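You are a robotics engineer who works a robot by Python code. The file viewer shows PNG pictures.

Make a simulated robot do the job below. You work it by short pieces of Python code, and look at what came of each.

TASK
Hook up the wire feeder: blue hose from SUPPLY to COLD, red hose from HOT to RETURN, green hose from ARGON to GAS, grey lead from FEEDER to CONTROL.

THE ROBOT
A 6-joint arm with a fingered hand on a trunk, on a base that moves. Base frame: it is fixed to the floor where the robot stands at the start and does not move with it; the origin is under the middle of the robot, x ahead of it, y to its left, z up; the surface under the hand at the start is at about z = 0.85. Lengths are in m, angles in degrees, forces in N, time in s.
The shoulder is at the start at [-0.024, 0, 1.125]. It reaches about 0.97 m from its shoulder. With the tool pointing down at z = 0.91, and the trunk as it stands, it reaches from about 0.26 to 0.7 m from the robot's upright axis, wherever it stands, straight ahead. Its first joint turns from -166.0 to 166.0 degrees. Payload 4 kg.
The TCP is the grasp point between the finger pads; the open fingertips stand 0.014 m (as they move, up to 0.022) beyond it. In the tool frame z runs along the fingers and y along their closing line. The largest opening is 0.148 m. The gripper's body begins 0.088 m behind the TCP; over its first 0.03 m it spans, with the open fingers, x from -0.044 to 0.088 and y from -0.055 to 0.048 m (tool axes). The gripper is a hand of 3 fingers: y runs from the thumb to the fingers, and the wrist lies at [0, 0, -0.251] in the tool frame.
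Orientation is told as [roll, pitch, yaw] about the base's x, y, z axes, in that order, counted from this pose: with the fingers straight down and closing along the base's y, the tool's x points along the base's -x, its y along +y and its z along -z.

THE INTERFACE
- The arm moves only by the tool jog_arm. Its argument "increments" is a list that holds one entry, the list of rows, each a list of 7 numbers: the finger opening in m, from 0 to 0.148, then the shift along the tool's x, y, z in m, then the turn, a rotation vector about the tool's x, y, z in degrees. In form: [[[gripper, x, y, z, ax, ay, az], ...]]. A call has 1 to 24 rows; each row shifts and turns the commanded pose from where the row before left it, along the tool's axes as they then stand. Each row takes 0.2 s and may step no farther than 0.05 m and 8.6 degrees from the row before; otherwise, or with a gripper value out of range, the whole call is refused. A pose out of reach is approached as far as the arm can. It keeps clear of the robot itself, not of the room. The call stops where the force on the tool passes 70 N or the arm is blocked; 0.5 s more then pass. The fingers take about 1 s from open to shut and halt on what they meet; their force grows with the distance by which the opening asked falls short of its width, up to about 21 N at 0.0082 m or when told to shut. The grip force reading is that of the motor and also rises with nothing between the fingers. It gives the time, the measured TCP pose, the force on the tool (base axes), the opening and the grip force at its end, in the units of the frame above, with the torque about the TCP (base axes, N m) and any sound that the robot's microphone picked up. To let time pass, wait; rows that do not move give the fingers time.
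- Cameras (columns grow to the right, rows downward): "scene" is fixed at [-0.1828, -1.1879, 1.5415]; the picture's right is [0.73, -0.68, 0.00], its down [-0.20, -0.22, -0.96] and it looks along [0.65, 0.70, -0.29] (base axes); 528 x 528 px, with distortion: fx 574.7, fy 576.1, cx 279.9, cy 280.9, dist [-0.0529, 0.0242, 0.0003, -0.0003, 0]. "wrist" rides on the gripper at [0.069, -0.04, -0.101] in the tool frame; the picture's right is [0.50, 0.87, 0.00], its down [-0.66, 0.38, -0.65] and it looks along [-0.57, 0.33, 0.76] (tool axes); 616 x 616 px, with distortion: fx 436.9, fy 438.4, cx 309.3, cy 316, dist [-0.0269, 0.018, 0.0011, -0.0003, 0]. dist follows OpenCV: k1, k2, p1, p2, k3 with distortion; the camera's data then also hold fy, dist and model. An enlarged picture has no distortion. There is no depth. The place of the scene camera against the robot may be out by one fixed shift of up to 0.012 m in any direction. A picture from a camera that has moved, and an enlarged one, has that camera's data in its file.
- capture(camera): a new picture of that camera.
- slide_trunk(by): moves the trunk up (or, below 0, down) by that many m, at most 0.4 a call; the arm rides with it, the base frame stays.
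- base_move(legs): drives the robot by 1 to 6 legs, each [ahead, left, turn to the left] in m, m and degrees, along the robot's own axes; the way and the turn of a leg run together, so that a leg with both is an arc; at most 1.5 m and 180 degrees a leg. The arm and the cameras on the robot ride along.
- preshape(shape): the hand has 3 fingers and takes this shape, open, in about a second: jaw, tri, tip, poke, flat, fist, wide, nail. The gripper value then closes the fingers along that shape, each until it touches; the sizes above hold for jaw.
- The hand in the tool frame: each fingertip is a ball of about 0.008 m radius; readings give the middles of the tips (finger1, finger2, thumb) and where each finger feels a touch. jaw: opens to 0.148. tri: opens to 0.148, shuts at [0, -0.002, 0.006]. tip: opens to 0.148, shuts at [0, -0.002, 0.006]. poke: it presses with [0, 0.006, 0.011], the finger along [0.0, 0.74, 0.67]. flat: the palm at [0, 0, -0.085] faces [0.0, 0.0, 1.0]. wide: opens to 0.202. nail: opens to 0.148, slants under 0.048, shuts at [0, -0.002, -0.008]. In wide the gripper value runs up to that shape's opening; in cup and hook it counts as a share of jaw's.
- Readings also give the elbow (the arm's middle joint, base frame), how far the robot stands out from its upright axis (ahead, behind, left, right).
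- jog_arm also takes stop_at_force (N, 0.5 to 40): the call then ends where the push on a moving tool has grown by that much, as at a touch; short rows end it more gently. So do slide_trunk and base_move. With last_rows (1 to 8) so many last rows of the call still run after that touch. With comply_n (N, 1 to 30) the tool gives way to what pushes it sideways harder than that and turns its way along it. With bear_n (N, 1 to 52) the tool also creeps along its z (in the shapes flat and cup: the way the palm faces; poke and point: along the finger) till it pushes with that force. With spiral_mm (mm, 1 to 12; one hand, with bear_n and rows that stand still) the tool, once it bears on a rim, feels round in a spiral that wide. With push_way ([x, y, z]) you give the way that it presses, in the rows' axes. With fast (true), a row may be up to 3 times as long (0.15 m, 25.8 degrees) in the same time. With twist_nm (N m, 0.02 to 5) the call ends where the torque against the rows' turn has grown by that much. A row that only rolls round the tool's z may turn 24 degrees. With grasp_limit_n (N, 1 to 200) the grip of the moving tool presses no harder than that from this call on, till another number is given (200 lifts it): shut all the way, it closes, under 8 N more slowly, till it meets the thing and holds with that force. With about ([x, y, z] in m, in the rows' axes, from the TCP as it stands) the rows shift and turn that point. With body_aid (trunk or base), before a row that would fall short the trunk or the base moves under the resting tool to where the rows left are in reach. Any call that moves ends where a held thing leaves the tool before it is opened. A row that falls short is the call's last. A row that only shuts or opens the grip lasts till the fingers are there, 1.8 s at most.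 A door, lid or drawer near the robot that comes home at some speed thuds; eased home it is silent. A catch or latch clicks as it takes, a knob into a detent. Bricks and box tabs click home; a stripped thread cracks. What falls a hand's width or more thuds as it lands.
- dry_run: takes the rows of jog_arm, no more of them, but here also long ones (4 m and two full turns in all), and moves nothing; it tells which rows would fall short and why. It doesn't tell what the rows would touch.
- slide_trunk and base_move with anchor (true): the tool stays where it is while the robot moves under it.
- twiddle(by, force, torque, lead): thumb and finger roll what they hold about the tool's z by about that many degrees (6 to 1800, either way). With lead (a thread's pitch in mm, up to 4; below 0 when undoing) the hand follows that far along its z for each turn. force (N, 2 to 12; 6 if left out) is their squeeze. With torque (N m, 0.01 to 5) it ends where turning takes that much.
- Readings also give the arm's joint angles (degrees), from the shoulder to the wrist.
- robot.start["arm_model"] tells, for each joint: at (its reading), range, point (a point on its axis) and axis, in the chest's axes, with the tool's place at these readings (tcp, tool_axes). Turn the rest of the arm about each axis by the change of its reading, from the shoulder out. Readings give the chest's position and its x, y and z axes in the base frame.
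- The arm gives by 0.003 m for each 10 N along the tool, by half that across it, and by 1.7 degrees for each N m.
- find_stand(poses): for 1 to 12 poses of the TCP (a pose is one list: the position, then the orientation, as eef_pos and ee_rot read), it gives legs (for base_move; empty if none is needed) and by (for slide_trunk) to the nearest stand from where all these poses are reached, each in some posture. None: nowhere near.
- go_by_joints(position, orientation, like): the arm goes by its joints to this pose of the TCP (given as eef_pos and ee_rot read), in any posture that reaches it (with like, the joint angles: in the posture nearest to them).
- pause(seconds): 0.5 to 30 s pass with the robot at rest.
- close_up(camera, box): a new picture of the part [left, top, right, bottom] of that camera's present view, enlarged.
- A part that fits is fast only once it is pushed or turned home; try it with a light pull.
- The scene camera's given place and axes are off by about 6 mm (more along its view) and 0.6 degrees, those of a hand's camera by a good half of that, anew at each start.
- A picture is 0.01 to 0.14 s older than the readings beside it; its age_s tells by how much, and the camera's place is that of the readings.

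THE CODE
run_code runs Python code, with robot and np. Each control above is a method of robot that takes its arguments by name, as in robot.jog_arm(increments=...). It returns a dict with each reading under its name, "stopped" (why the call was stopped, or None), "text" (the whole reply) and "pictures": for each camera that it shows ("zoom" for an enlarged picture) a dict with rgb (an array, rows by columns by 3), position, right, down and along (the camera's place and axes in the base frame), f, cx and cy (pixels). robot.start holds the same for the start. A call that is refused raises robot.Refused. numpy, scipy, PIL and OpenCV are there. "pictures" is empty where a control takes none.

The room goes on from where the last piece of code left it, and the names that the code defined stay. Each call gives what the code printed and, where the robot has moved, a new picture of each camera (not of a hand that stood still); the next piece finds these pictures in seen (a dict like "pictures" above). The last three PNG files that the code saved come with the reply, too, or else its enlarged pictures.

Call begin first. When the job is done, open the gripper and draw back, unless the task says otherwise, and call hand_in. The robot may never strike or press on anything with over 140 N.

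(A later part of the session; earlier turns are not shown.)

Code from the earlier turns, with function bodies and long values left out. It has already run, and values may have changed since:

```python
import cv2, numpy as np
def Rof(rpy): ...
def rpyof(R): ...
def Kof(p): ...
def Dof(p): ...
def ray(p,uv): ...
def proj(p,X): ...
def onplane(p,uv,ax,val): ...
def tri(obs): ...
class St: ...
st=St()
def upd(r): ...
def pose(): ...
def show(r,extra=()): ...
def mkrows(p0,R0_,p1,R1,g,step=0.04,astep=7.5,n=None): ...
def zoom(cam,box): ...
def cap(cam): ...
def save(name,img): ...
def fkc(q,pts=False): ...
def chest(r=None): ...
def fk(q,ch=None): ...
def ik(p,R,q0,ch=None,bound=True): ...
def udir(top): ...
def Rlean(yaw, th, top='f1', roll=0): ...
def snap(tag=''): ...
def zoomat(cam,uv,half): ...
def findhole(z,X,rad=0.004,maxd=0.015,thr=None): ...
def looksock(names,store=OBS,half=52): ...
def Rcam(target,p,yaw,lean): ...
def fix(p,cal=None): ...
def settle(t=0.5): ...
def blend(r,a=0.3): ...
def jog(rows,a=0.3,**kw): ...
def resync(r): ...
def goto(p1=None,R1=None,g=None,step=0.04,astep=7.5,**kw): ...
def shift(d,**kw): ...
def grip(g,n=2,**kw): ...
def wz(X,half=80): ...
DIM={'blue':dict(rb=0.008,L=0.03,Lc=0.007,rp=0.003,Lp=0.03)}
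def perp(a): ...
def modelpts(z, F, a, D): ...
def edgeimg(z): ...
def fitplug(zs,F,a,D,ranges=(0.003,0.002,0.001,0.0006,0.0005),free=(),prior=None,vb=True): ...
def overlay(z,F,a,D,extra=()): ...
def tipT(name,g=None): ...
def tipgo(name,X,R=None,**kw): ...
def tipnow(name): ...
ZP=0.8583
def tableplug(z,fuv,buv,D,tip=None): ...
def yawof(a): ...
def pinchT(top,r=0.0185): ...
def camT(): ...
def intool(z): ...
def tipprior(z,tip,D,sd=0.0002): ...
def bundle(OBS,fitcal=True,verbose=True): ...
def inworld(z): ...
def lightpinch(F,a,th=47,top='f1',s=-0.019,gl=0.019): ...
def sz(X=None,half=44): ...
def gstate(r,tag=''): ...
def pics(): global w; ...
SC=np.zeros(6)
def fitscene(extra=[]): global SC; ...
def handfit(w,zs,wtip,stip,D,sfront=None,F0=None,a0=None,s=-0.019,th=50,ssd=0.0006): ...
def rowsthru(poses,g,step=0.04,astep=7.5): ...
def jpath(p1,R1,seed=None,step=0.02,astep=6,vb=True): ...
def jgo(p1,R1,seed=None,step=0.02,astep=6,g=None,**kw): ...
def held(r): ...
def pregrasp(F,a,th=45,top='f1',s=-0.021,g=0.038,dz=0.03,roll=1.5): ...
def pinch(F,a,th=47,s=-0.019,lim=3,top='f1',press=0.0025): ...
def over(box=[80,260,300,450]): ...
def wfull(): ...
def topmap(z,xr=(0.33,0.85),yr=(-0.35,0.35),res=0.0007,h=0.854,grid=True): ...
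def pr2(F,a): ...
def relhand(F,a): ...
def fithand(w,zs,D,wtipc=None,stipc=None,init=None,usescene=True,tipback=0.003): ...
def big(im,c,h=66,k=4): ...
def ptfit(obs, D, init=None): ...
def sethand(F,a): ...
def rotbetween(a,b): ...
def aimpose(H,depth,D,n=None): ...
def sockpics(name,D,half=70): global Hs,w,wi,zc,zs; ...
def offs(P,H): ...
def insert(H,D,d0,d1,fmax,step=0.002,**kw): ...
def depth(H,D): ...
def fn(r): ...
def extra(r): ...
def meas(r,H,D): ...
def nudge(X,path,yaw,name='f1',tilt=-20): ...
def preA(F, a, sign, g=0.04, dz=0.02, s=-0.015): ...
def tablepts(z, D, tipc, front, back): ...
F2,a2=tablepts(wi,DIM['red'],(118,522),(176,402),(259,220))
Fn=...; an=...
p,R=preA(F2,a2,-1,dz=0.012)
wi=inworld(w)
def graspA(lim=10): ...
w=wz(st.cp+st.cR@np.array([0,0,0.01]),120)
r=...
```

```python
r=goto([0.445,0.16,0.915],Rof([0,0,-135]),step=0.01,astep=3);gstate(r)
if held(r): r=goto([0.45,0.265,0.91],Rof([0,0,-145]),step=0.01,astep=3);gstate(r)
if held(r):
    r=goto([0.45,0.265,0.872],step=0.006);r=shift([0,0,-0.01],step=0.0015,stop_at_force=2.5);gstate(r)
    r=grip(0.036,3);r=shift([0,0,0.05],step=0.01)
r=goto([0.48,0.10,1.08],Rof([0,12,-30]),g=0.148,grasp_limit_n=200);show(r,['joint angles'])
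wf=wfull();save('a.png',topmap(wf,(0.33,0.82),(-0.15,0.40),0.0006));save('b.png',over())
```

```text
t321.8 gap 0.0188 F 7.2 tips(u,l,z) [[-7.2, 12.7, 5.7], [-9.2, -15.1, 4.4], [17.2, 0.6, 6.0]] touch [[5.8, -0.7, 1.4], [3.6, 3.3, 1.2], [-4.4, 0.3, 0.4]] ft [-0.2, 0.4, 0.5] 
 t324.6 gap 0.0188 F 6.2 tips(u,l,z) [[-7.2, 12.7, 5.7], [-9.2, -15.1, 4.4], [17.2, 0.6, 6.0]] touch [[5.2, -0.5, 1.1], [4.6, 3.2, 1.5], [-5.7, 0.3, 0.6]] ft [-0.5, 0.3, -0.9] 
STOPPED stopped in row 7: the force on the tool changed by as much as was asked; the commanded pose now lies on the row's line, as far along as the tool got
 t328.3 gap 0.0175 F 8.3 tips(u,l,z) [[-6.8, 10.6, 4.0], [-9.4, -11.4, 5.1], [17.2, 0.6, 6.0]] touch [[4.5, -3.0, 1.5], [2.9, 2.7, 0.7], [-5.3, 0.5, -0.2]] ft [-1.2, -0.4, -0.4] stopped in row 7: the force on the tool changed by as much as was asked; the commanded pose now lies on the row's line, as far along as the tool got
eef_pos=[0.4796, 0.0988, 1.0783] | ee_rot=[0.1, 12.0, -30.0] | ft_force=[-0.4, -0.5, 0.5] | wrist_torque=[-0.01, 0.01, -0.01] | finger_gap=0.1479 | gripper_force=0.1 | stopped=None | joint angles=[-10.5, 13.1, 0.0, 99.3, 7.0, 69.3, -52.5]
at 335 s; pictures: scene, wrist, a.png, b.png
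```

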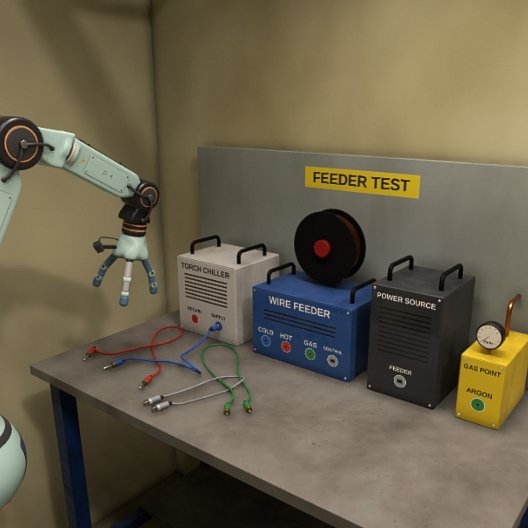

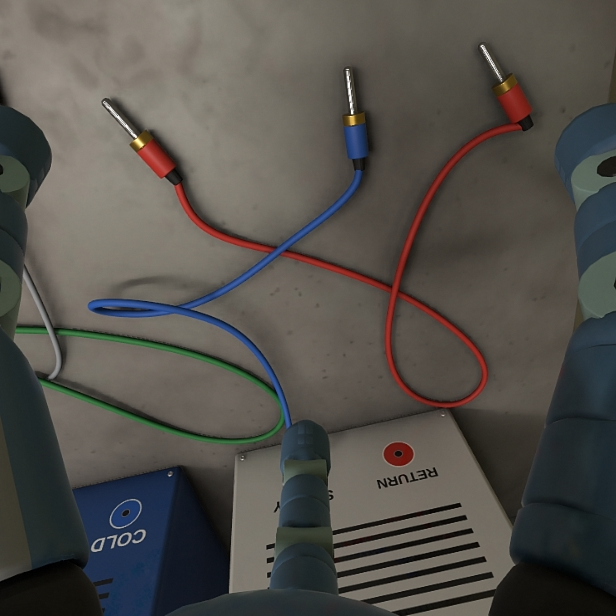

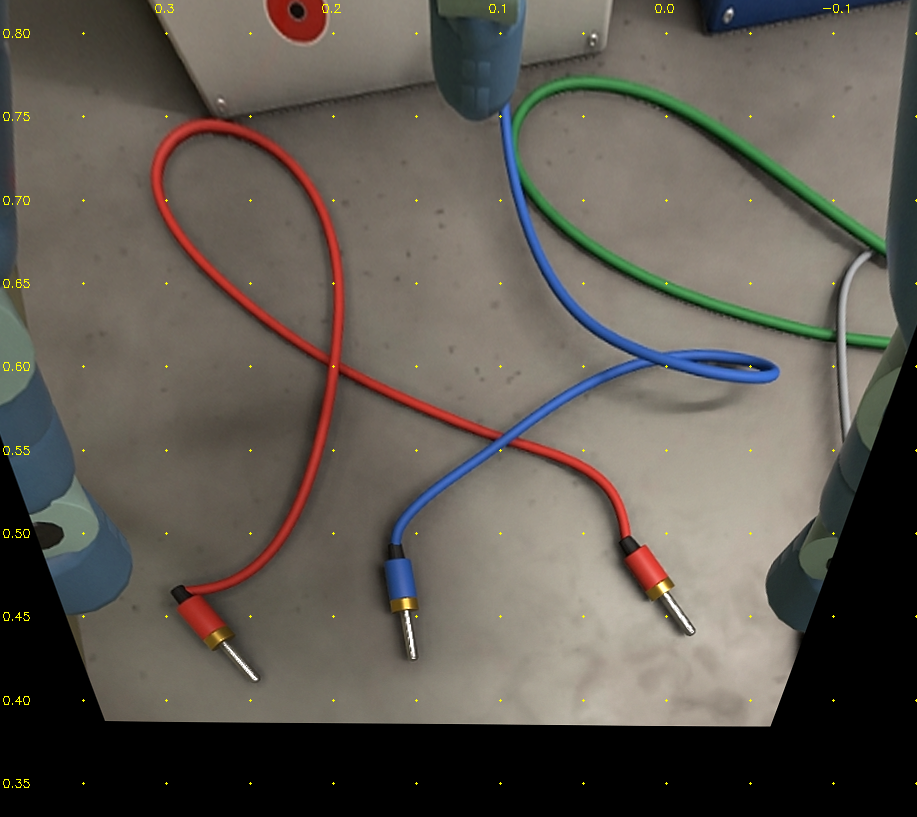

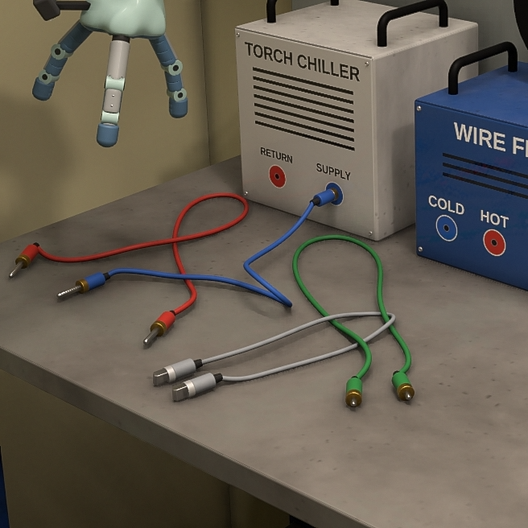

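```python
r=goto([0.50,0.16,0.98],Rlean(150,15),g=0.04);r=jgo([0.485,0.165,0.90],Rlean(185,47,'f1',1.0),step=0.03,astep=7);r=settle()
w=wz(st.cp+st.cR@np.array([0,0,0.03]),130)
```

```text
q [-15.6  26.6   0.   96.2   9.9  60.9 -80. ] -> [ -17.3   57.4    0.    63.     6.7   98.6 -108.3] err 0.0 dev 0.007 n 7
at 339 s; pictures: scene, wrist, 497_zoom.png
```

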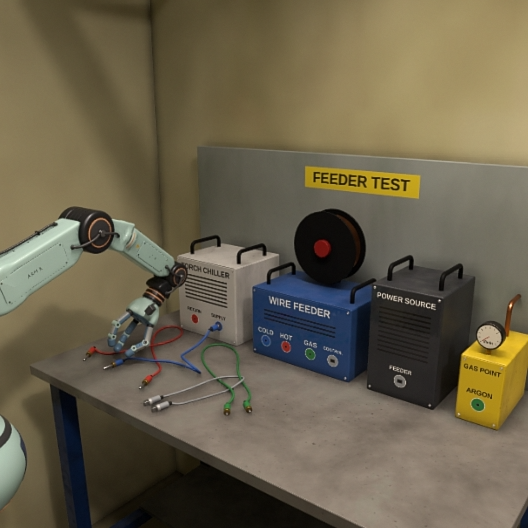

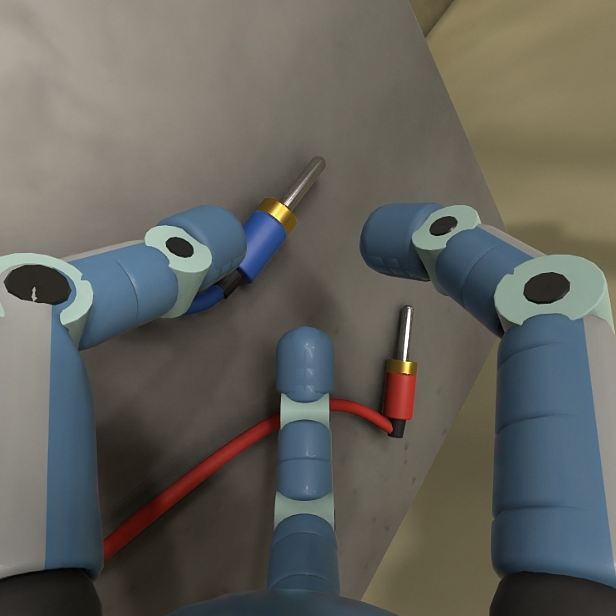

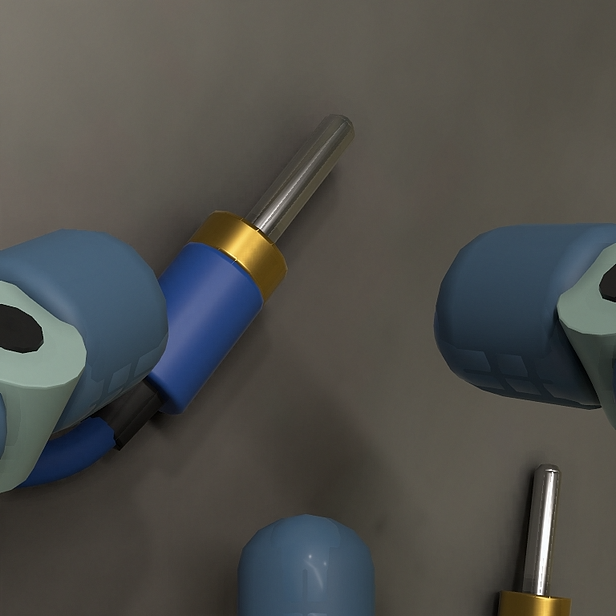

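```python
wi=inworld(w)
F,a=tablepts(wi,DIM['blue'],(337,131),(250,244),(145,388))
def colormask(rgb,c):
    hsv=cv2.cvtColor(rgb,cv2.COLOR_RGB2HSV);H,S,V=[hsv[...,i].astype(int) for i in range(3)]
    if c=='red':return ((H<8)|(H>172))&(S>140)&(V>35)
    if c=='blue':return (H>104)&(H<120)&(S>150)&(V>35)
    if c=='green':return (H>50)&(H<80)&(S>110)&(V>30)
def strand(z,c,P0,d,half=0.03,wid=0.015,h=0.853,step=0.01):
    # centres of a coloured strand near P0, running roughly along d
    m=colormask(z['rgb'],c);v,u=np.nonzero(m)
    n=cv2.undistortPoints(np.stack([u,v],1).astype(float)[:,None],Kof(z),Dof(z))[:,0]
    dd=n[:,:1]*z['right']+n[:,1:]*z['down']+z['along'];P=z['position']+dd*((h-z['position'][2])/dd[:,2:])
    d=np.array([d[0],d[1],0.]);d/=np.linalg.norm(d);e=np.array([-d[1],d[0],0]);P0=np.array([P0[0],P0[1],h])
    s=(P-P0)@d;t=(P-P0)@e;out=[]
    for s0 in np.arange(-half,half+1e-6,step):
        k=(abs(s-s0)<0.002)&(abs(t)<wid)
        if k.sum()>5:
            lo,hi=np.percentile(t[k],[2,98]);out.append(np.r_[(P0+d*s0+e*(lo+hi)/2)[:2],hi-lo])
    return np.array(out)
print(strand(wf,'red',[0.53,0.213],[1,0],0.04,0.02))
wf2=wfull();print(strand(wf2,'red',[0.53,0.213],[1,0],0.04,0.02))
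r=pregrasp(F,a,47,'f1',-0.02,g=0.038,dz=0.012,roll=1.0)
w=wz(st.cp+st.cR@np.array([0,0,0.02]),110);wi=inworld(w)
F,a,_=fitplug([wi],F,a,DIM['blue'],ranges=(0.003,0.002,0.001,0.0006),prior=lambda F,a:[(F[2]-ZP)/0.0005,a[2]/0.01])
save('a.png',overlay(wi,F,a,DIM['blue']))
```

```text
F [0.4528 0.1563 0.8583] yaw -169.5 len 0.0576 0.0306
[[0.5    0.2294 0.0065]
 [0.51   0.2252 0.0087]
 [0.52   0.2206 0.0076]
 [0.53   0.2167 0.0076]
 [0.54   0.2134 0.0075]
 [0.55   0.2104 0.0072]
 [0.56   0.2081 0.0073]
 [0.57   0.2058 0.0078]]
[[0.51   0.226  0.0085]
 [0.52   0.2219 0.0083]
 [0.53   0.2185 0.0082]
 [0.54   0.2157 0.0083]
 [0.55   0.2131 0.0081]
 [0.56   0.211  0.0078]
 [0.57   0.2086 0.008 ]]
F [0.4535 0.1555 0.8582] yaw -169.4 pitch 2.3 inl 57/68 {}
at 340 s; pictures: scene, wrist, a.png
```

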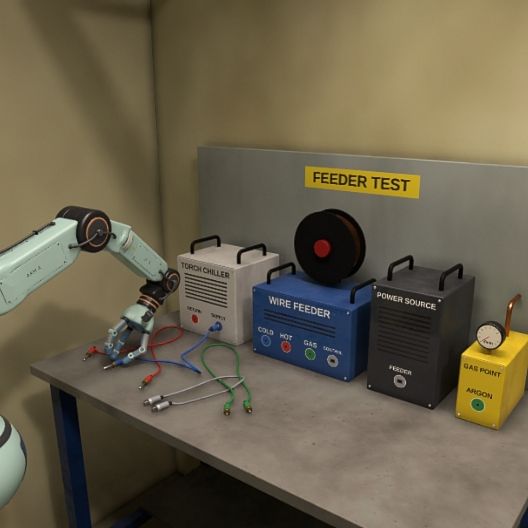

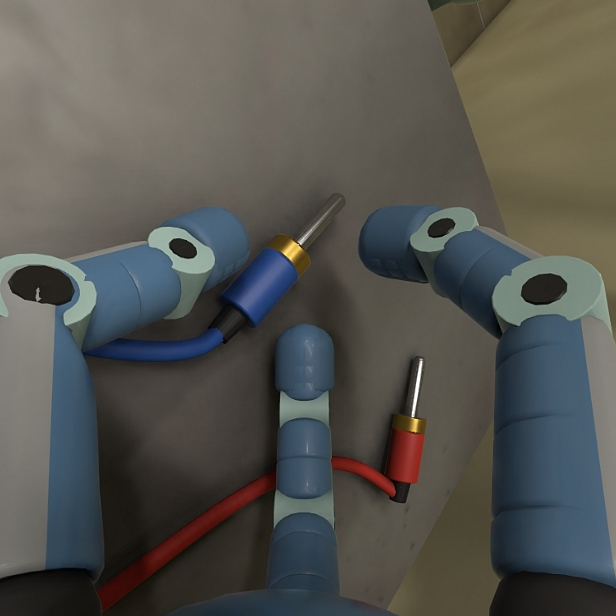

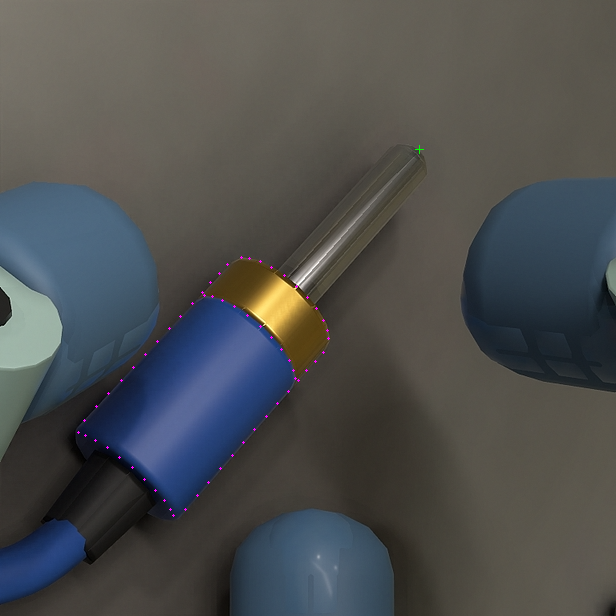

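```python
def pinch(F,a,th=47,s=-0.02,lim=3,top='f1',press=0.0025,roll=1.0):
    r=pregrasp(F,a,th,top,s,g=0.036,dz=0.009,roll=roll)
    r=grip(0.027,2)
    r=shift([0,0,-0.011],step=0.0015,stop_at_force=2.5);gstate(r);print('touch at',(st.cp-st.gp)*1000)
    r=goto(st.cp+[0,0,-press],a=0);gstate(r)
    r=grip(0.0,1,grasp_limit_n=lim);r=settle();gstate(r)
    st.Ft=st.cR.T@(np.array([F[0],F[1],ZP])-st.cp-[0,0,0.001]);st.at=st.cR.T@np.array([np.cos(np.radians(yawof(a))),np.sin(np.radians(yawof(a))),0])
    return r
def pinchnow():
    t=np.array(st.r['fingertips']);low=[i for i,n in enumerate(['f1','f2','thumb']) if n!=st.top];return t[low].mean(0)
r=pinch(F,a)
r=shift([0,0,0.008],step=0.004,grasp_limit_n=5);gstate(r)
if held(r):r=shift([0,0,0.014],step=0.004);gstate(r)
R=Rlean(172,37,'f1',0);PT_=pinchnow();Xs=np.array([0.522,0.2198,0.8545])
if held(r):r=goto(Xs+[0,0,0.011+0.008]-R@PT_+[0,0,0.003],R,step=0.005,astep=2);gstate(r);print(r['joint angles'])
w=wz(st.cp+st.cR@np.array([0,0,0.02]),130);zs=sz()
save('a.png',w['rgb']);save('b.png',zs['rgb'])
```

```text
STOPPED stopped in row 7: the force on the tool changed by as much as was asked; the commanded pose now lies on the row's line, as far along as the tool got
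 t343.4 gap 0.0279 F 0.0 tips(u,l,z) [[20.7, 0.3, 5.5], [-10.6, 19.3, 5.8], [-10.8, -18.5, 5.9]] touch [None, None, [-5.0, 0.7, 9.2]] ft [0.1, 0.5, 0.3] stopped in row 7: the force on the tool changed by as much as was asked; the commanded pose now lies on the row's line, as far along as the tool got
touch at [-0.2532  0.1717  1.5446]
 t344.1 gap 0.0257 F 0.1 tips(u,l,z) [[20.7, 0.3, 5.5], [-10.6, 19.3, 5.8], [-9.4, -17.0, 6.1]] touch [None, [-5.6, 2.2, 5.1], [-6.0, 1.4, 9.0]] ft [1.1, -1.3, 6.9] 
 t345.3 gap 0.0155 F 3.2 tips(u,l,z) [[12.2, 1.0, 6.5], [-7.7, 17.0, 4.9], [-7.3, -14.0, 5.2]] touch [[-3.0, 0.4, 9.1], [-1.6, -8.1, 0.9], [-0.9, 7.1, 0.2]] ft [0.4, 1.0, 3.2] 
 t346.1 gap 0.0159 F 3.5 tips(u,l,z) [[8.2, 0.2, 5.5], [-8.0, 14.8, 4.6], [-7.3, -14.0, 5.2]] touch [[-6.5, 0.4, 3.8], [0.2, -7.0, 0.4], [-1.4, 5.9, 0.7]] ft [-0.7, -0.3, -0.5] 
 t347.3 gap 0.0156 F 3.1 tips(u,l,z) [[7.3, 0.3, 4.6], [-8.0, 14.8, 4.6], [-7.3, -14.0, 5.2]] touch [[-5.9, -0.5, 4.3], [-0.7, -6.3, 1.2], [-0.8, 6.9, 1.4]] ft [0.8, 0.6, -0.2] 
 t350.7 gap 0.0156 F 3.0 tips(u,l,z) [[7.0, 0.1, 4.2], [-8.2, 14.6, 4.6], [-7.3, -14.0, 5.2]] touch [None, [-1.5, -6.3, 0.9], [-1.5, 6.5, 1.3]] ft [0.7, 0.0, -0.4] 
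[-18.6, 57.2, 0.0, 60.9, 13.4, 88.5, -97.2]
at 351 s; pictures: scene, wrist, a.png, b.png
```

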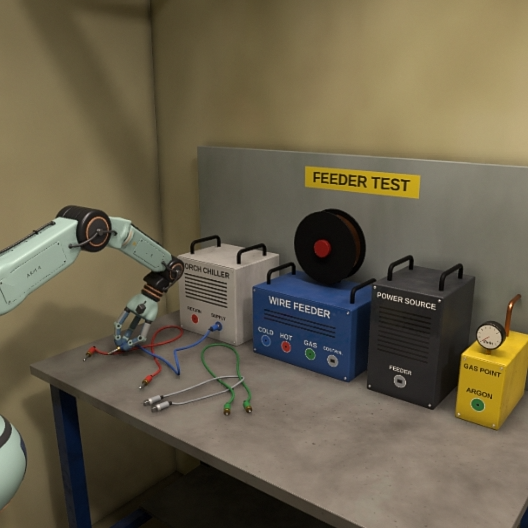

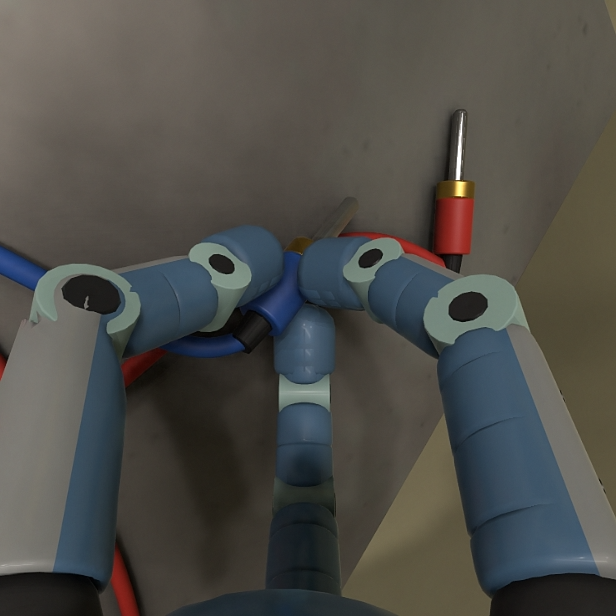

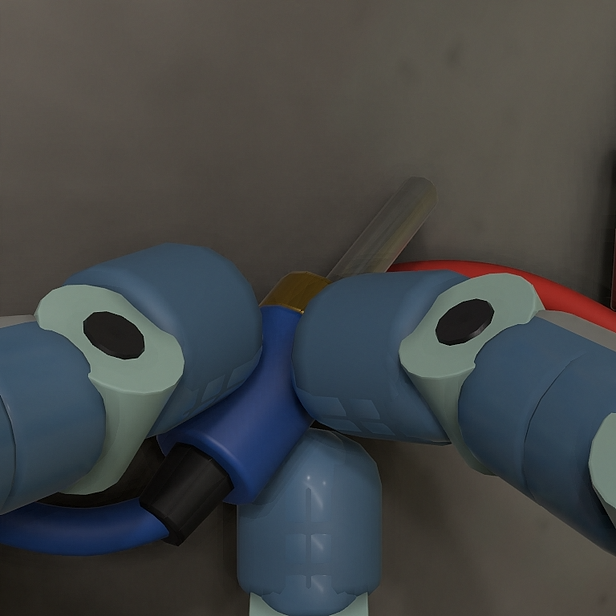

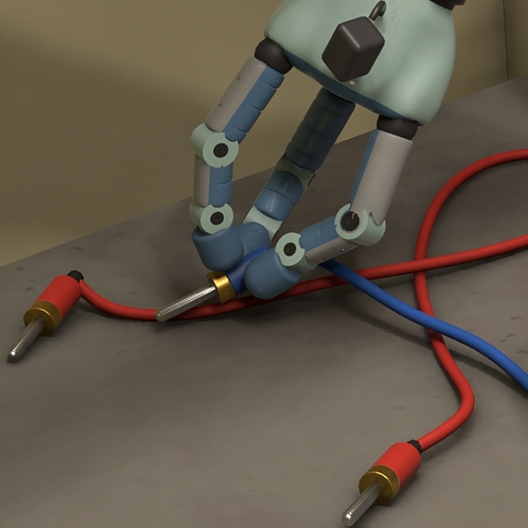

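```python
wi,zc=inworld(w),fix(zs,SC)
F,a=ptfit([(wi,0.027,(415,194),0.0003),(wi,-0.03,(203,466),0.0005),(wi,-0.04,(160,524),0.0005),(zc,0.027,(164,315),0.0007),(zc,0.0,(218,289),0.0007)],DIM['blue'])
sethand(F,a);print('pinch',st.cp+st.cR@pinchnow(),F-0.02*a)
wf2=wfull()
print(strand(wf2,'red',[0.53,0.215],[1,-0.3],0.07,0.02,h=0.8545))
print(strand(zc,'red',[0.53,0.215],[1,-0.3],0.05,0.03,h=0.8545))
print(strand(zc,'red',[0.53,0.215],[1,-0.3],0.05,0.03,h=0.853))
```

```text
F [0.5045 0.2218 0.8696] tip [0.4764 0.227  0.8606] yaw 169.5 pitch -17.5 [-0.5 -0.   0.   0.  -0.7  0.2 -0.3  0.1 -1.5 -0.9]
centroid s -13.5, axis offset lat -0.9 up -6.7 mm, lean 54.6 side 2.4
pinch [0.5221 0.22   0.8763] [0.5233 0.2183 0.8756]
[[0.4771 0.2475 0.0044]
 [0.4848 0.2383 0.0026]
 [0.5595 0.209  0.0034]
 [0.5688 0.2051 0.0066]]
[[0.494  0.2342 0.0072]
 [0.5042 0.2333 0.0131]
 [0.5136 0.23   0.011 ]
 [0.5436 0.2255 0.0076]
 [0.5542 0.2261 0.0133]
 [0.5642 0.2246 0.0131]
 [0.5834 0.2192 0.0145]]
[[0.4889 0.2521 0.0028]
 [0.495  0.2374 0.0068]
 [0.5052 0.2367 0.0129]
 [0.5146 0.2332 0.0107]
 [0.5444 0.2284 0.0069]
 [0.5551 0.229  0.0136]
 [0.5652 0.2278 0.0135]
 [0.5844 0.2222 0.0141]]
at 351 s; pictures: none, as the robot has not moved
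```

```python
def plugnow(s): return st.cp+st.cR@(st.Ft+st.at*s)
def plugto(X,R,s=-0.02,**kw): return goto(np.array(X)-R@(st.Ft+st.at*s),R,**kw)
R=Rlean(169,47,'f1',0)
r=plugto([0.5228,0.2155,0.876],R,step=0.003,astep=2);gstate(r)
r=plugto([0.5228,0.2155,0.8645],R,step=0.0015,stop_at_force=2);gstate(r);print(plugnow(-0.02),plugnow(0.03))
w=wz(st.cp+st.cR@np.array([0,0,0.02]),130);zs=sz()
save('a.png',w['rgb']);save('b.png',zs['rgb'])
```

```text
t352.4 gap 0.0156 F 3.6 tips(u,l,z) [[7.0, 0.1, 4.2], [-7.0, 15.5, 5.7], [-7.3, -14.0, 5.2]] touch [[-5.3, 0.8, 3.8], [-1.4, -7.8, -0.8], [-1.5, 6.8, 0.4]] ft [-0.6, -0.1, -0.5] 
STOPPED stopped in row 8: the force on the tool changed by as much as was asked; the commanded pose now lies on the row's line, as far along as the tool got
 t354.5 gap 0.015 F 3.9 tips(u,l,z) [[7.0, 0.1, 4.2], [-7.0, 15.5, 5.7], [-8.0, -13.2, 5.1]] touch [[-4.3, 0.5, 5.5], [-0.9, -7.5, -0.4], [-0.9, 5.5, 0.8]] ft [0.3, -0.4, 0.4] stopped in row 8: the force on the tool changed by as much as was asked; the commanded pose now lies on the row's line, as far along as the tool got
[0.5235 0.2151 0.8676] [0.4753 0.2267 0.8609]
at 354 s; pictures: scene, wrist, a.png, b.png
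```

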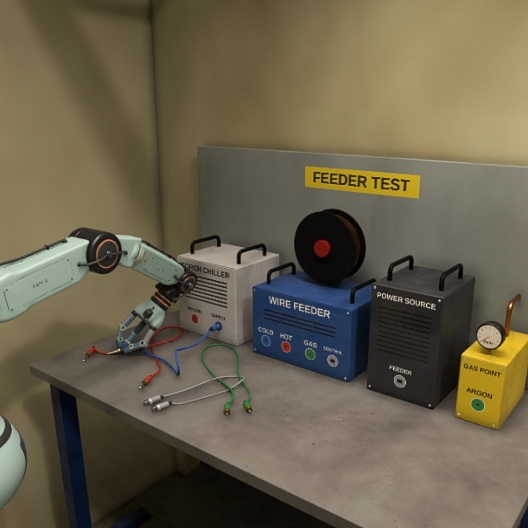

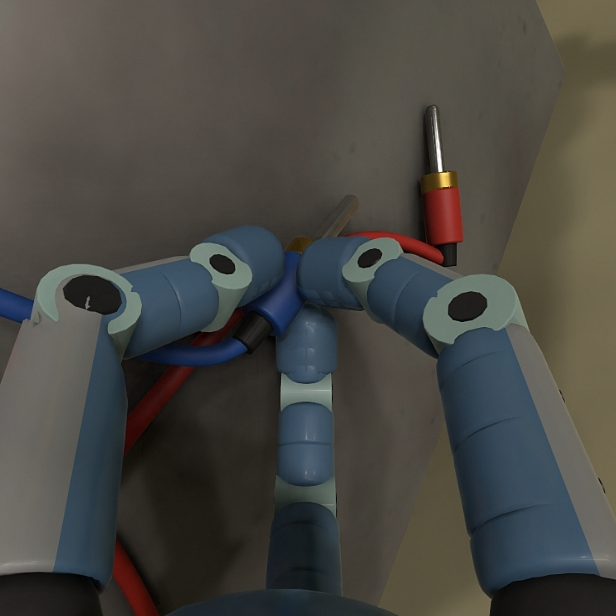

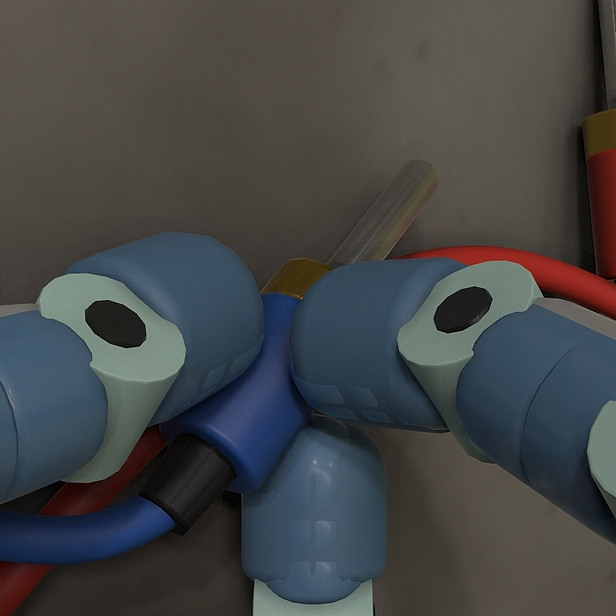

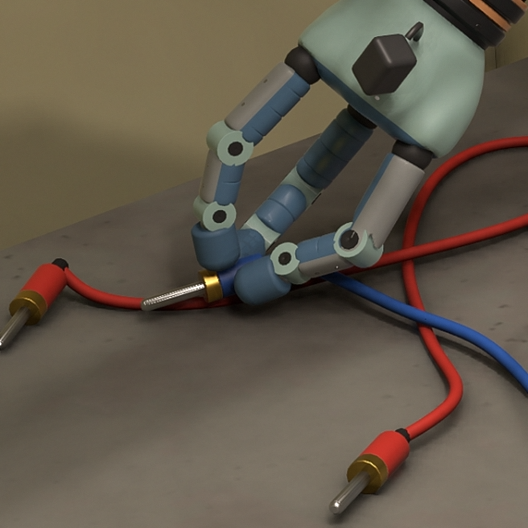

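```python
r=grip(0.0,1,grasp_limit_n=1.5)
for i in range(6):
    r=shift([0,0,-0.0015],a=0);gstate(r,'%.4f'%(st.cp+st.cR@pinchnow())[2])
    if r['stopped'] or r['ft_force'][2]>9:break
w=wz(st.cp+st.cR@np.array([0,0,0.02]),130);zs=sz()
save('a.png',w['rgb']);save('b.png',zs['rgb'])
```

```text
0.8668 t355.5 gap 0.0157 F 1.9 tips(u,l,z) [[6.5, -0.3, 4.8], [-8.5, 16.0, 4.4], [-8.0, -13.9, 4.8]] touch [[-3.2, 0.8, 5.4], [0.5, -7.0, 1.2], [-0.6, 6.4, 1.8]] ft [0.0, -0.2, 1.7] 
0.8652 t356.0 gap 0.015 F 1.9 tips(u,l,z) [[10.1, -1.7, 6.1], [-7.3, 15.5, 6.2], [-8.0, -13.9, 4.8]] touch [[-3.7, 0.3, 5.9], [-1.6, -6.6, -0.9], [1.5, 6.3, 1.3]] ft [-1.1, -0.7, 4.0] 
0.8634 t356.9 gap 0.0146 F 1.2 tips(u,l,z) [[7.8, -0.5, 4.3], [-8.5, 14.7, 5.0], [-7.5, -14.4, 6.1]] touch [[-6.7, -0.0, 4.8], [-0.2, -6.8, 0.2], [0.2, 7.4, 1.8]] ft [-0.6, -0.3, 0.4] 
0.8619 t357.5 gap 0.014 F 1.8 tips(u,l,z) [[7.8, -0.5, 4.3], [-8.5, 14.7, 5.0], [-7.5, -14.4, 6.1]] touch [[-5.7, -0.4, 6.8], [-1.0, -5.8, 0.2], [1.0, 7.6, 0.2]] ft [-0.8, -1.2, 1.5] 
0.8604 t358.0 gap 0.014 F 1.2 tips(u,l,z) [[8.9, -1.0, 6.1], [-8.5, 14.7, 5.0], [-7.5, -14.4, 6.1]] touch [[-4.2, 0.2, 7.0], [-0.5, -6.2, -0.1], [-0.1, 7.0, 0.6]] ft [0.4, 0.4, 3.9] 
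0.8584 t358.4 gap 0.0141 F 1.4 tips(u,l,z) [[8.9, -1.0, 6.1], [-8.3, 14.8, 6.6], [-7.5, -14.4, 6.1]] touch [[-3.0, -0.1, 6.6], [-0.6, -6.3, -1.9], [-0.5, 7.7, -0.7]] ft [1.0, -0.6, 5.5]
at 359 s; pictures: scene, wrist, a.png, b.png
```

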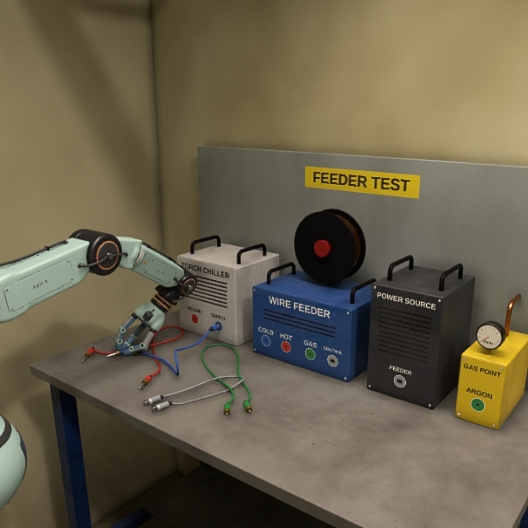

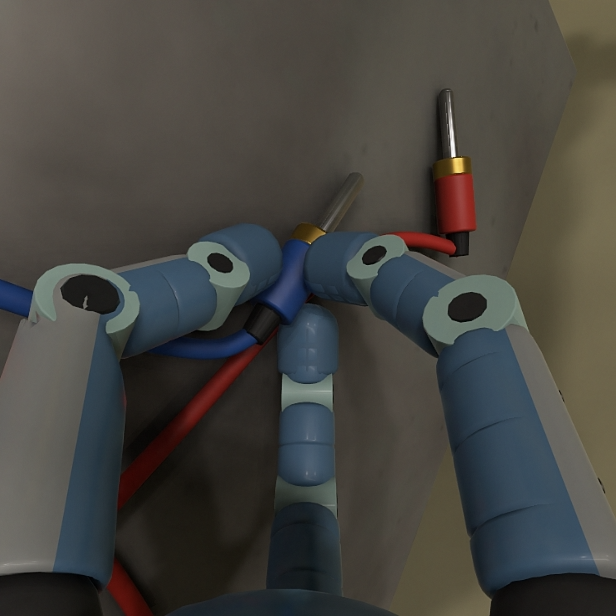

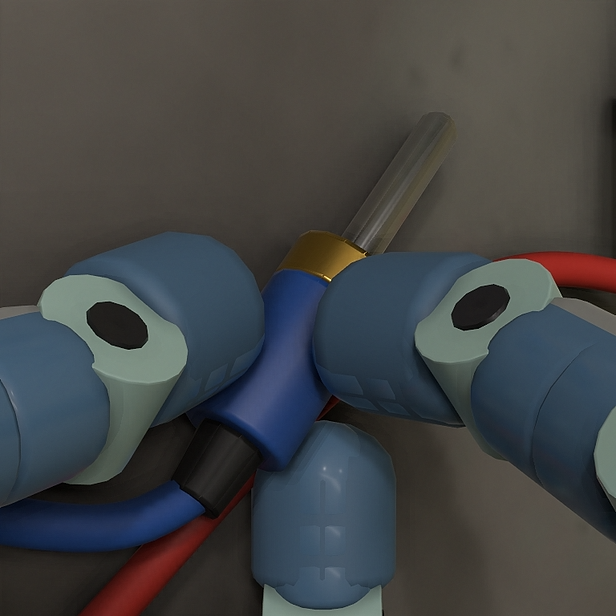

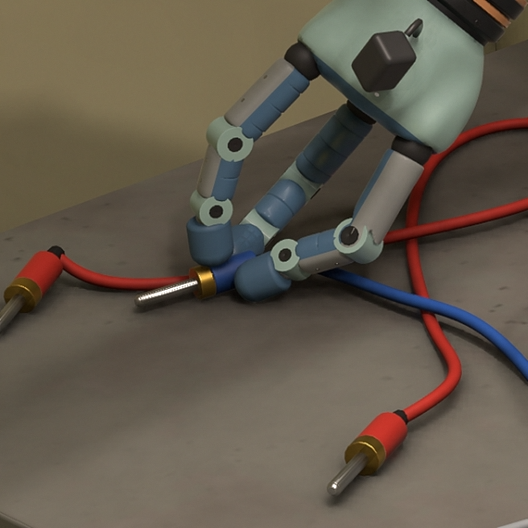

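```python
wi,zc=inworld(w),fix(zs,SC)
F,a=ptfit([(wi,0.027,(436,129),0.0003),(wi,-0.03,(238,438),0.0005),(wi,-0.04,(198,497),0.0005),(zc,0.027,(141,303),0.0007),(zc,0.0,(200,283),0.0007)],DIM['blue'])
sethand(F,a);print('pinch',st.cp+st.cR@pinchnow(),F-0.02*a,np.array(st.r['eef_pos'])-st.cp)
print(strand(wfull(),'red',[0.53,0.22],[1,-0.3],0.07,0.025,h=0.853))
save('a.png',overlay(wi,F,a,DIM['blue']))
```

```text
F [0.4989 0.2173 0.8587] tip [0.4692 0.2208 0.856 ] yaw 173.3 pitch -5.3 [ 0.9  0.2  0.5 -0.8  0.2  0.3  2.7  0.4 -0.2  1.4]
centroid s -17.9, axis offset lat -2.4 up -4.1 mm, lean 52.2 side -4.4
pinch [0.5216 0.2169 0.8584] [0.5187 0.2149 0.8606] [-0.0004  0.001   0.0013]
[[0.4688 0.2596 0.0084]
 [0.5315 0.2251 0.0006]
 [0.5409 0.2215 0.0038]
 [0.5502 0.2177 0.0068]
 [0.5599 0.2153 0.0069]
 [0.5696 0.2129 0.0067]
 [0.5793 0.2104 0.006 ]
 [0.5889 0.2075 0.0067]
 [0.5994 0.2077 0.0011]]
at 359 s; pictures: a.png
```

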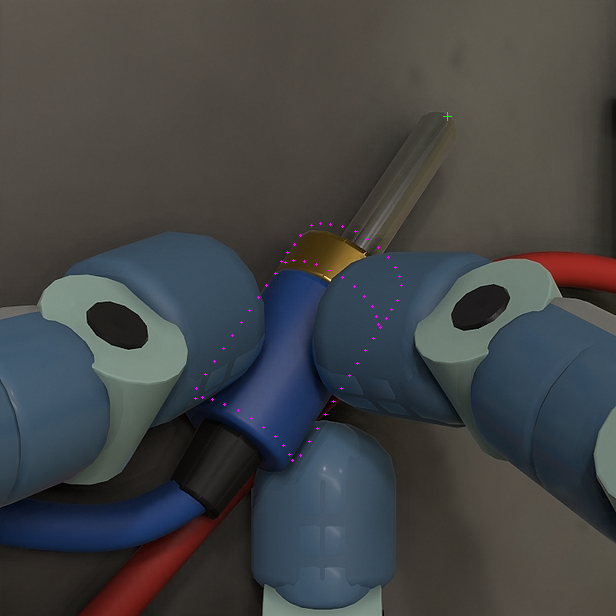

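```python
r=grip(0.0,2,grasp_limit_n=4);r=shift([0,0,0.002],a=0);gstate(r)
r=shift([0,0,0.008],step=0.002);gstate(r)
r=shift([0,0,0.004],step=0.001,grasp_limit_n=10);gstate(r)
r=shift([0,0,0.002],step=0.0005);gstate(r)
w=wz(st.cp+st.cR@np.array([0,0,0.02]),130);zs=sz()
save('a.png',w['rgb']);save('b.png',zs['rgb'])
```

```text
t359.6 gap 0.0143 F 4.1 tips(u,l,z) [[8.1, -0.3, 4.5], [-7.8, 15.0, 5.2], [-7.2, -12.8, 6.3]] touch [[-3.7, 0.4, 6.4], [-1.1, -6.5, 0.2], [-0.4, 5.3, -0.2]] ft [-0.4, -0.3, 2.5] 
 t360.8 gap 0.0123 F 2.5 tips(u,l,z) [[6.5, 0.9, 5.1], [-7.0, 14.9, 6.2], [-7.9, -13.3, 6.4]] touch [[-5.9, -0.0, 3.4], [-1.9, -6.2, -0.2], [0.0, 7.0, 0.1]] ft [0.1, -0.7, -0.7] 
STOPPED stopped in row 4: the held thing left the tool; the commanded pose is now the measured one
 t362.1 gap 0.0 F 4.3 tips(u,l,z) [[6.1, 1.6, 7.3], [-4.6, 8.0, 8.8], [-4.8, -8.1, 6.9]] touch [None, None, None] ft [0.4, -0.9, 0.8] stopped in row 4: the held thing left the tool; the commanded pose is now the measured one
 t363.5 gap 0.0 F 10.5 tips(u,l,z) [[4.1, 0.4, 5.8], [-5.8, 6.9, 6.3], [-3.5, -5.5, 6.1]] touch [None, None, None] ft [-0.3, 0.4, -0.3]
at 364 s; pictures: scene, wrist, a.png, b.png
```

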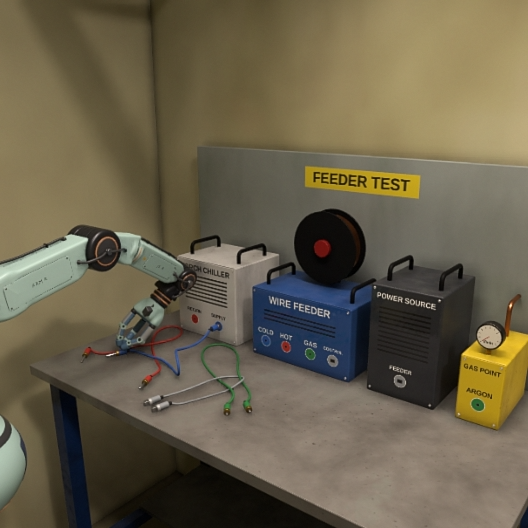

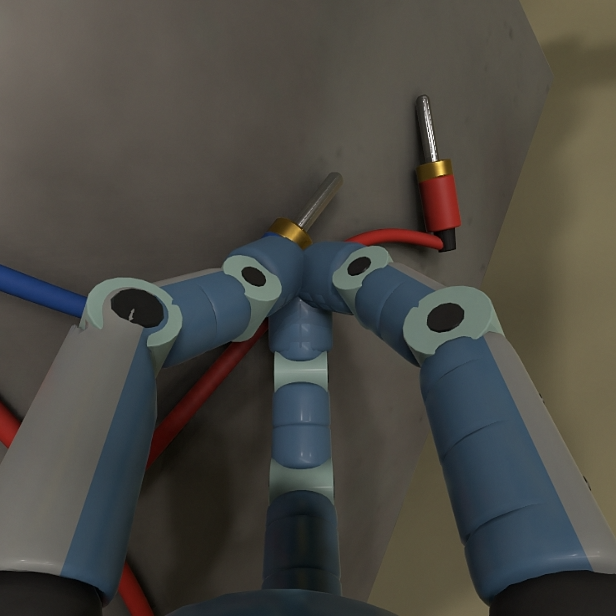

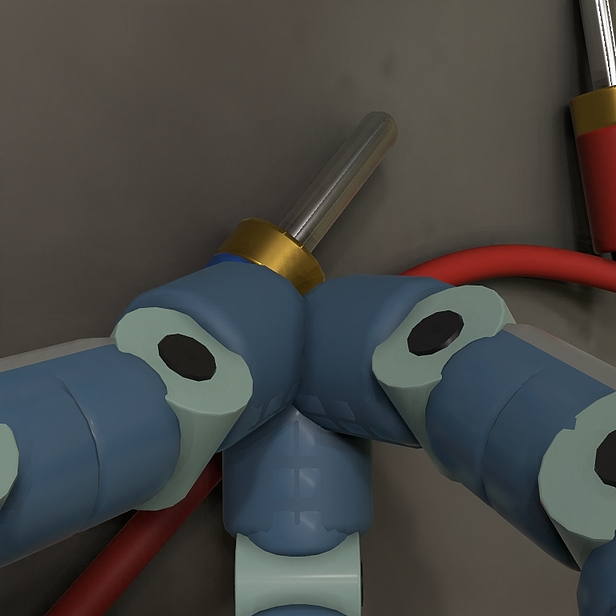

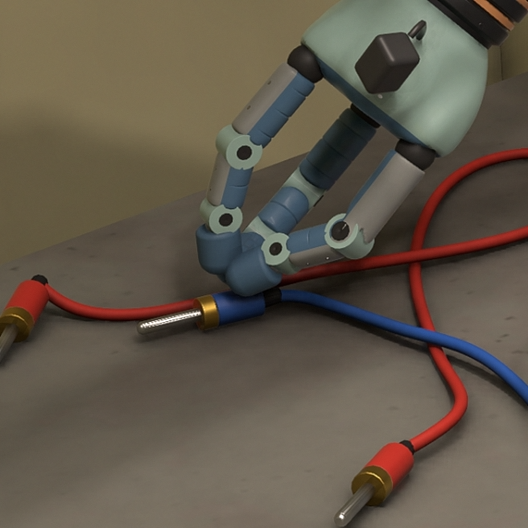

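```python
r=shift([0,0,0.05],step=0.015);r=goto([0.50,0.16,1.05],Rof([0,12,-20]),g=0.148,grasp_limit_n=200);r=settle(1.5)
wf=wfull();save('a.png',topmap(wf,(0.36,0.78),(-0.1,0.38),0.0005));save('b.png',over())
```

```text
at 368 s; pictures: scene, wrist, a.png, b.png
```

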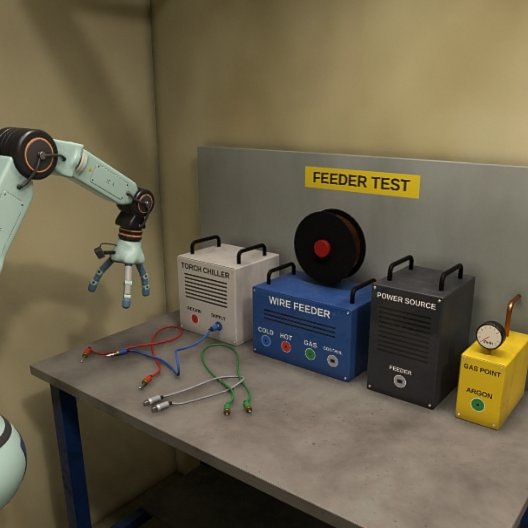

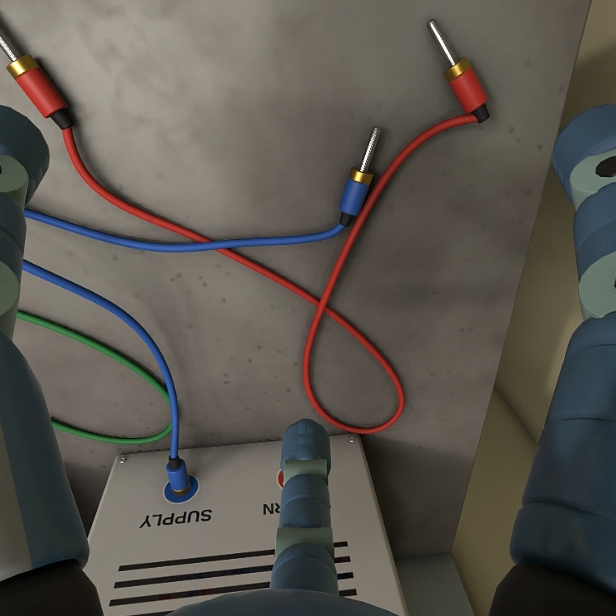

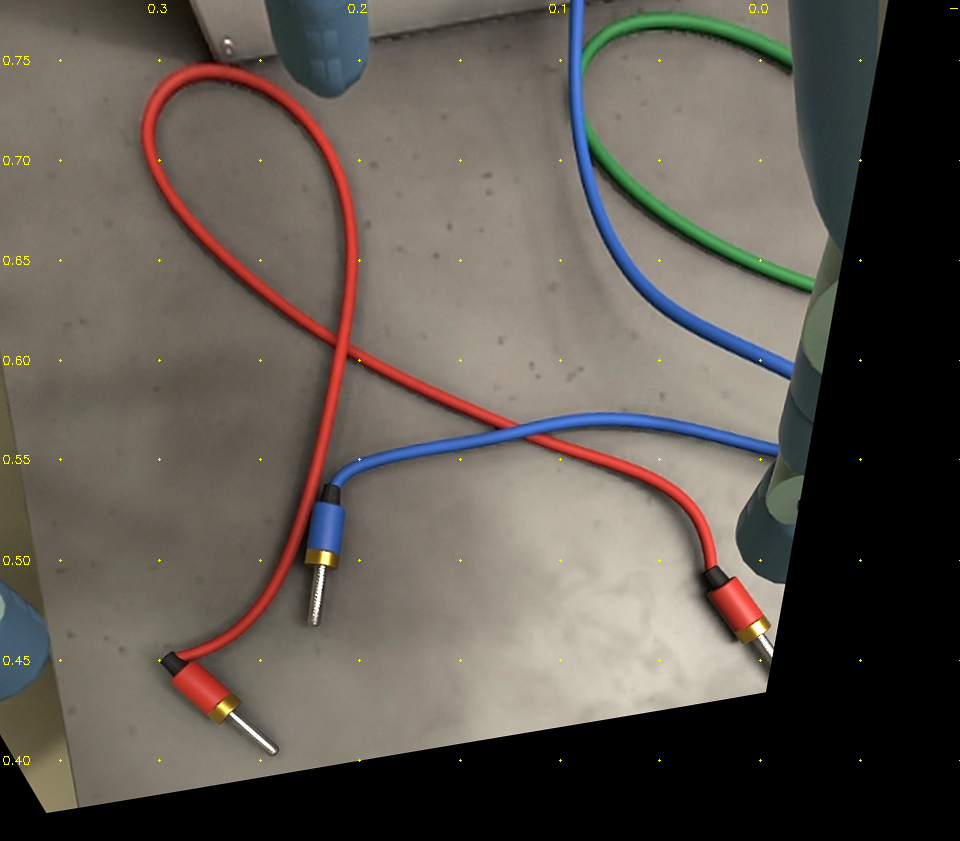

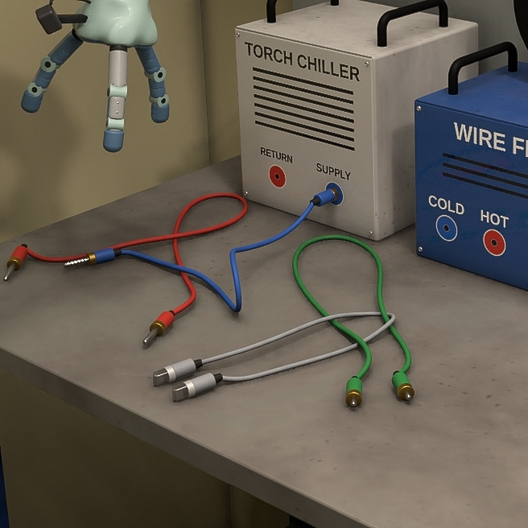

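```python
R=Rlean(180,-20)
tipgo('f1',[0.514,0.2365,0.93],R);tipgo('f1',[0.514,0.2365,0.885])
r=tipgo('f1',[0.514,0.2365,0.8655],step=0.003,stop_at_force=2.5);print(tipnow('f1'),r.get('touch'))
r=shift([0.0,-0.012,0],step=0.003);r=tipgo('f1',[0.514,0.212,0.862],step=0.003);r=tipgo('f1',[0.514,0.19,0.862],step=0.004);show(r)
shift([0,0.004,0]);shift([0,0,0.05],step=0.02)
r=goto([0.52,0.17,0.96],Rlean(175,15),g=0.04);r=goto([0.52,0.175,0.905],Rlean(172,45));r=settle(1.0)
w=wz(st.cp+st.cR@np.array([0,0,0.03]),130)
```

```text
[0.5143 0.2366 0.8659] None
eef_pos=[0.5887, 0.1909, 0.8968] | ee_rot=[-9.9, -16.9, 30.9] | ft_force=[0.3, 1.7, 3.7] | wrist_torque=[0.05, 0.28, -0.08] | finger_gap=0.1476 | gripper_force=0.1 | stopped=None
at 384 s; pictures: scene, wrist, 563_zoom.png
```

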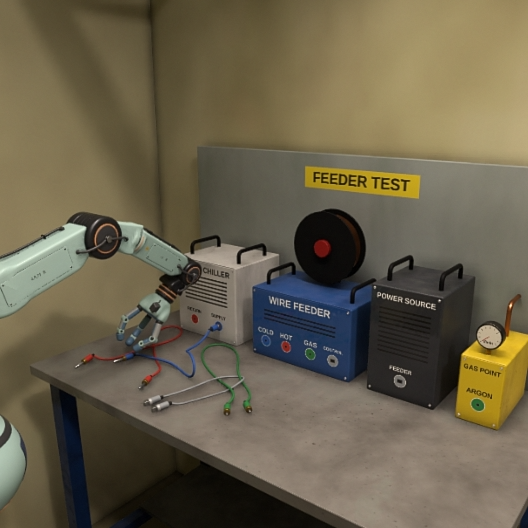

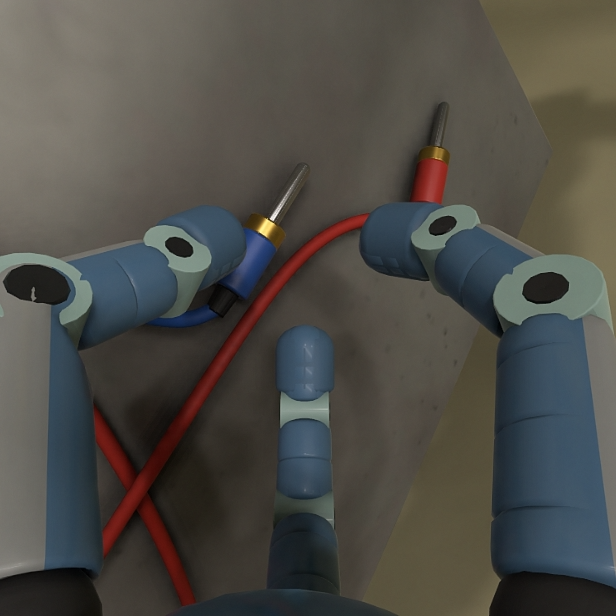

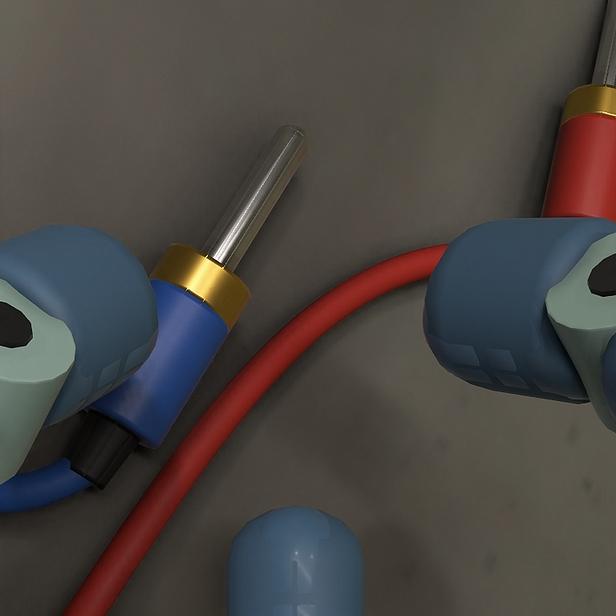

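```python
wi=inworld(w);F,a=tablepts(wi,DIM['blue'],(293,141),(209,277),(124,420))
wf2=wfull();print(strand(wf2,'red',[0.53,0.195],[1,0],0.07,0.03,h=0.854))
print('blue tail',F-0.04*a)
```

```text
F [0.494  0.1756 0.8583] yaw -175.5 len 0.0568 0.0282
[[0.46   0.213  0.0081]
 [0.47   0.2069 0.0076]
 [0.48   0.2021 0.0072]
 [0.49   0.1989 0.0071]
 [0.5    0.197  0.0071]
 [0.51   0.1958 0.007 ]
 [0.52   0.1952 0.0071]
 [0.53   0.195  0.0071]
 [0.54   0.1949 0.0071]
 [0.55   0.1951 0.0072]
 [0.56   0.1953 0.0073]
 [0.57   0.1957 0.0074]
 [0.58   0.196  0.0073]
 [0.59   0.1832 0.0327]
 [0.6    0.1894 0.0209]]
blue tail [0.5339 0.1787 0.8583]
at 384 s; pictures: none, as the robot has not moved
```

```python
r=shift([0,0,0.05]);r=goto([0.56,0.17,0.97],Rlean(180,10),g=0.148)
nudge([0.556,0.181],[[-0.004,0.036]],180)
r=goto([0.52,0.17,0.96],Rlean(175,15),g=0.04);r=goto([0.515,0.183,0.90],Rlean(180,45));r=settle(1.0)
w=wz(st.cp+st.cR@np.array([0,0,0.03]),130)
```

```text
eef_pos=[0.6271, 0.2187, 0.894] | ee_rot=[-10.3, -17.3, 31.9] | ft_force=[0.4, 0.0, -0.1] | wrist_torque=[0.0, 0.02, 0.05] | finger_gap=0.1481 | gripper_force=0.0 | stopped=None
at 398 s; pictures: scene, wrist, 578_zoom.png
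```

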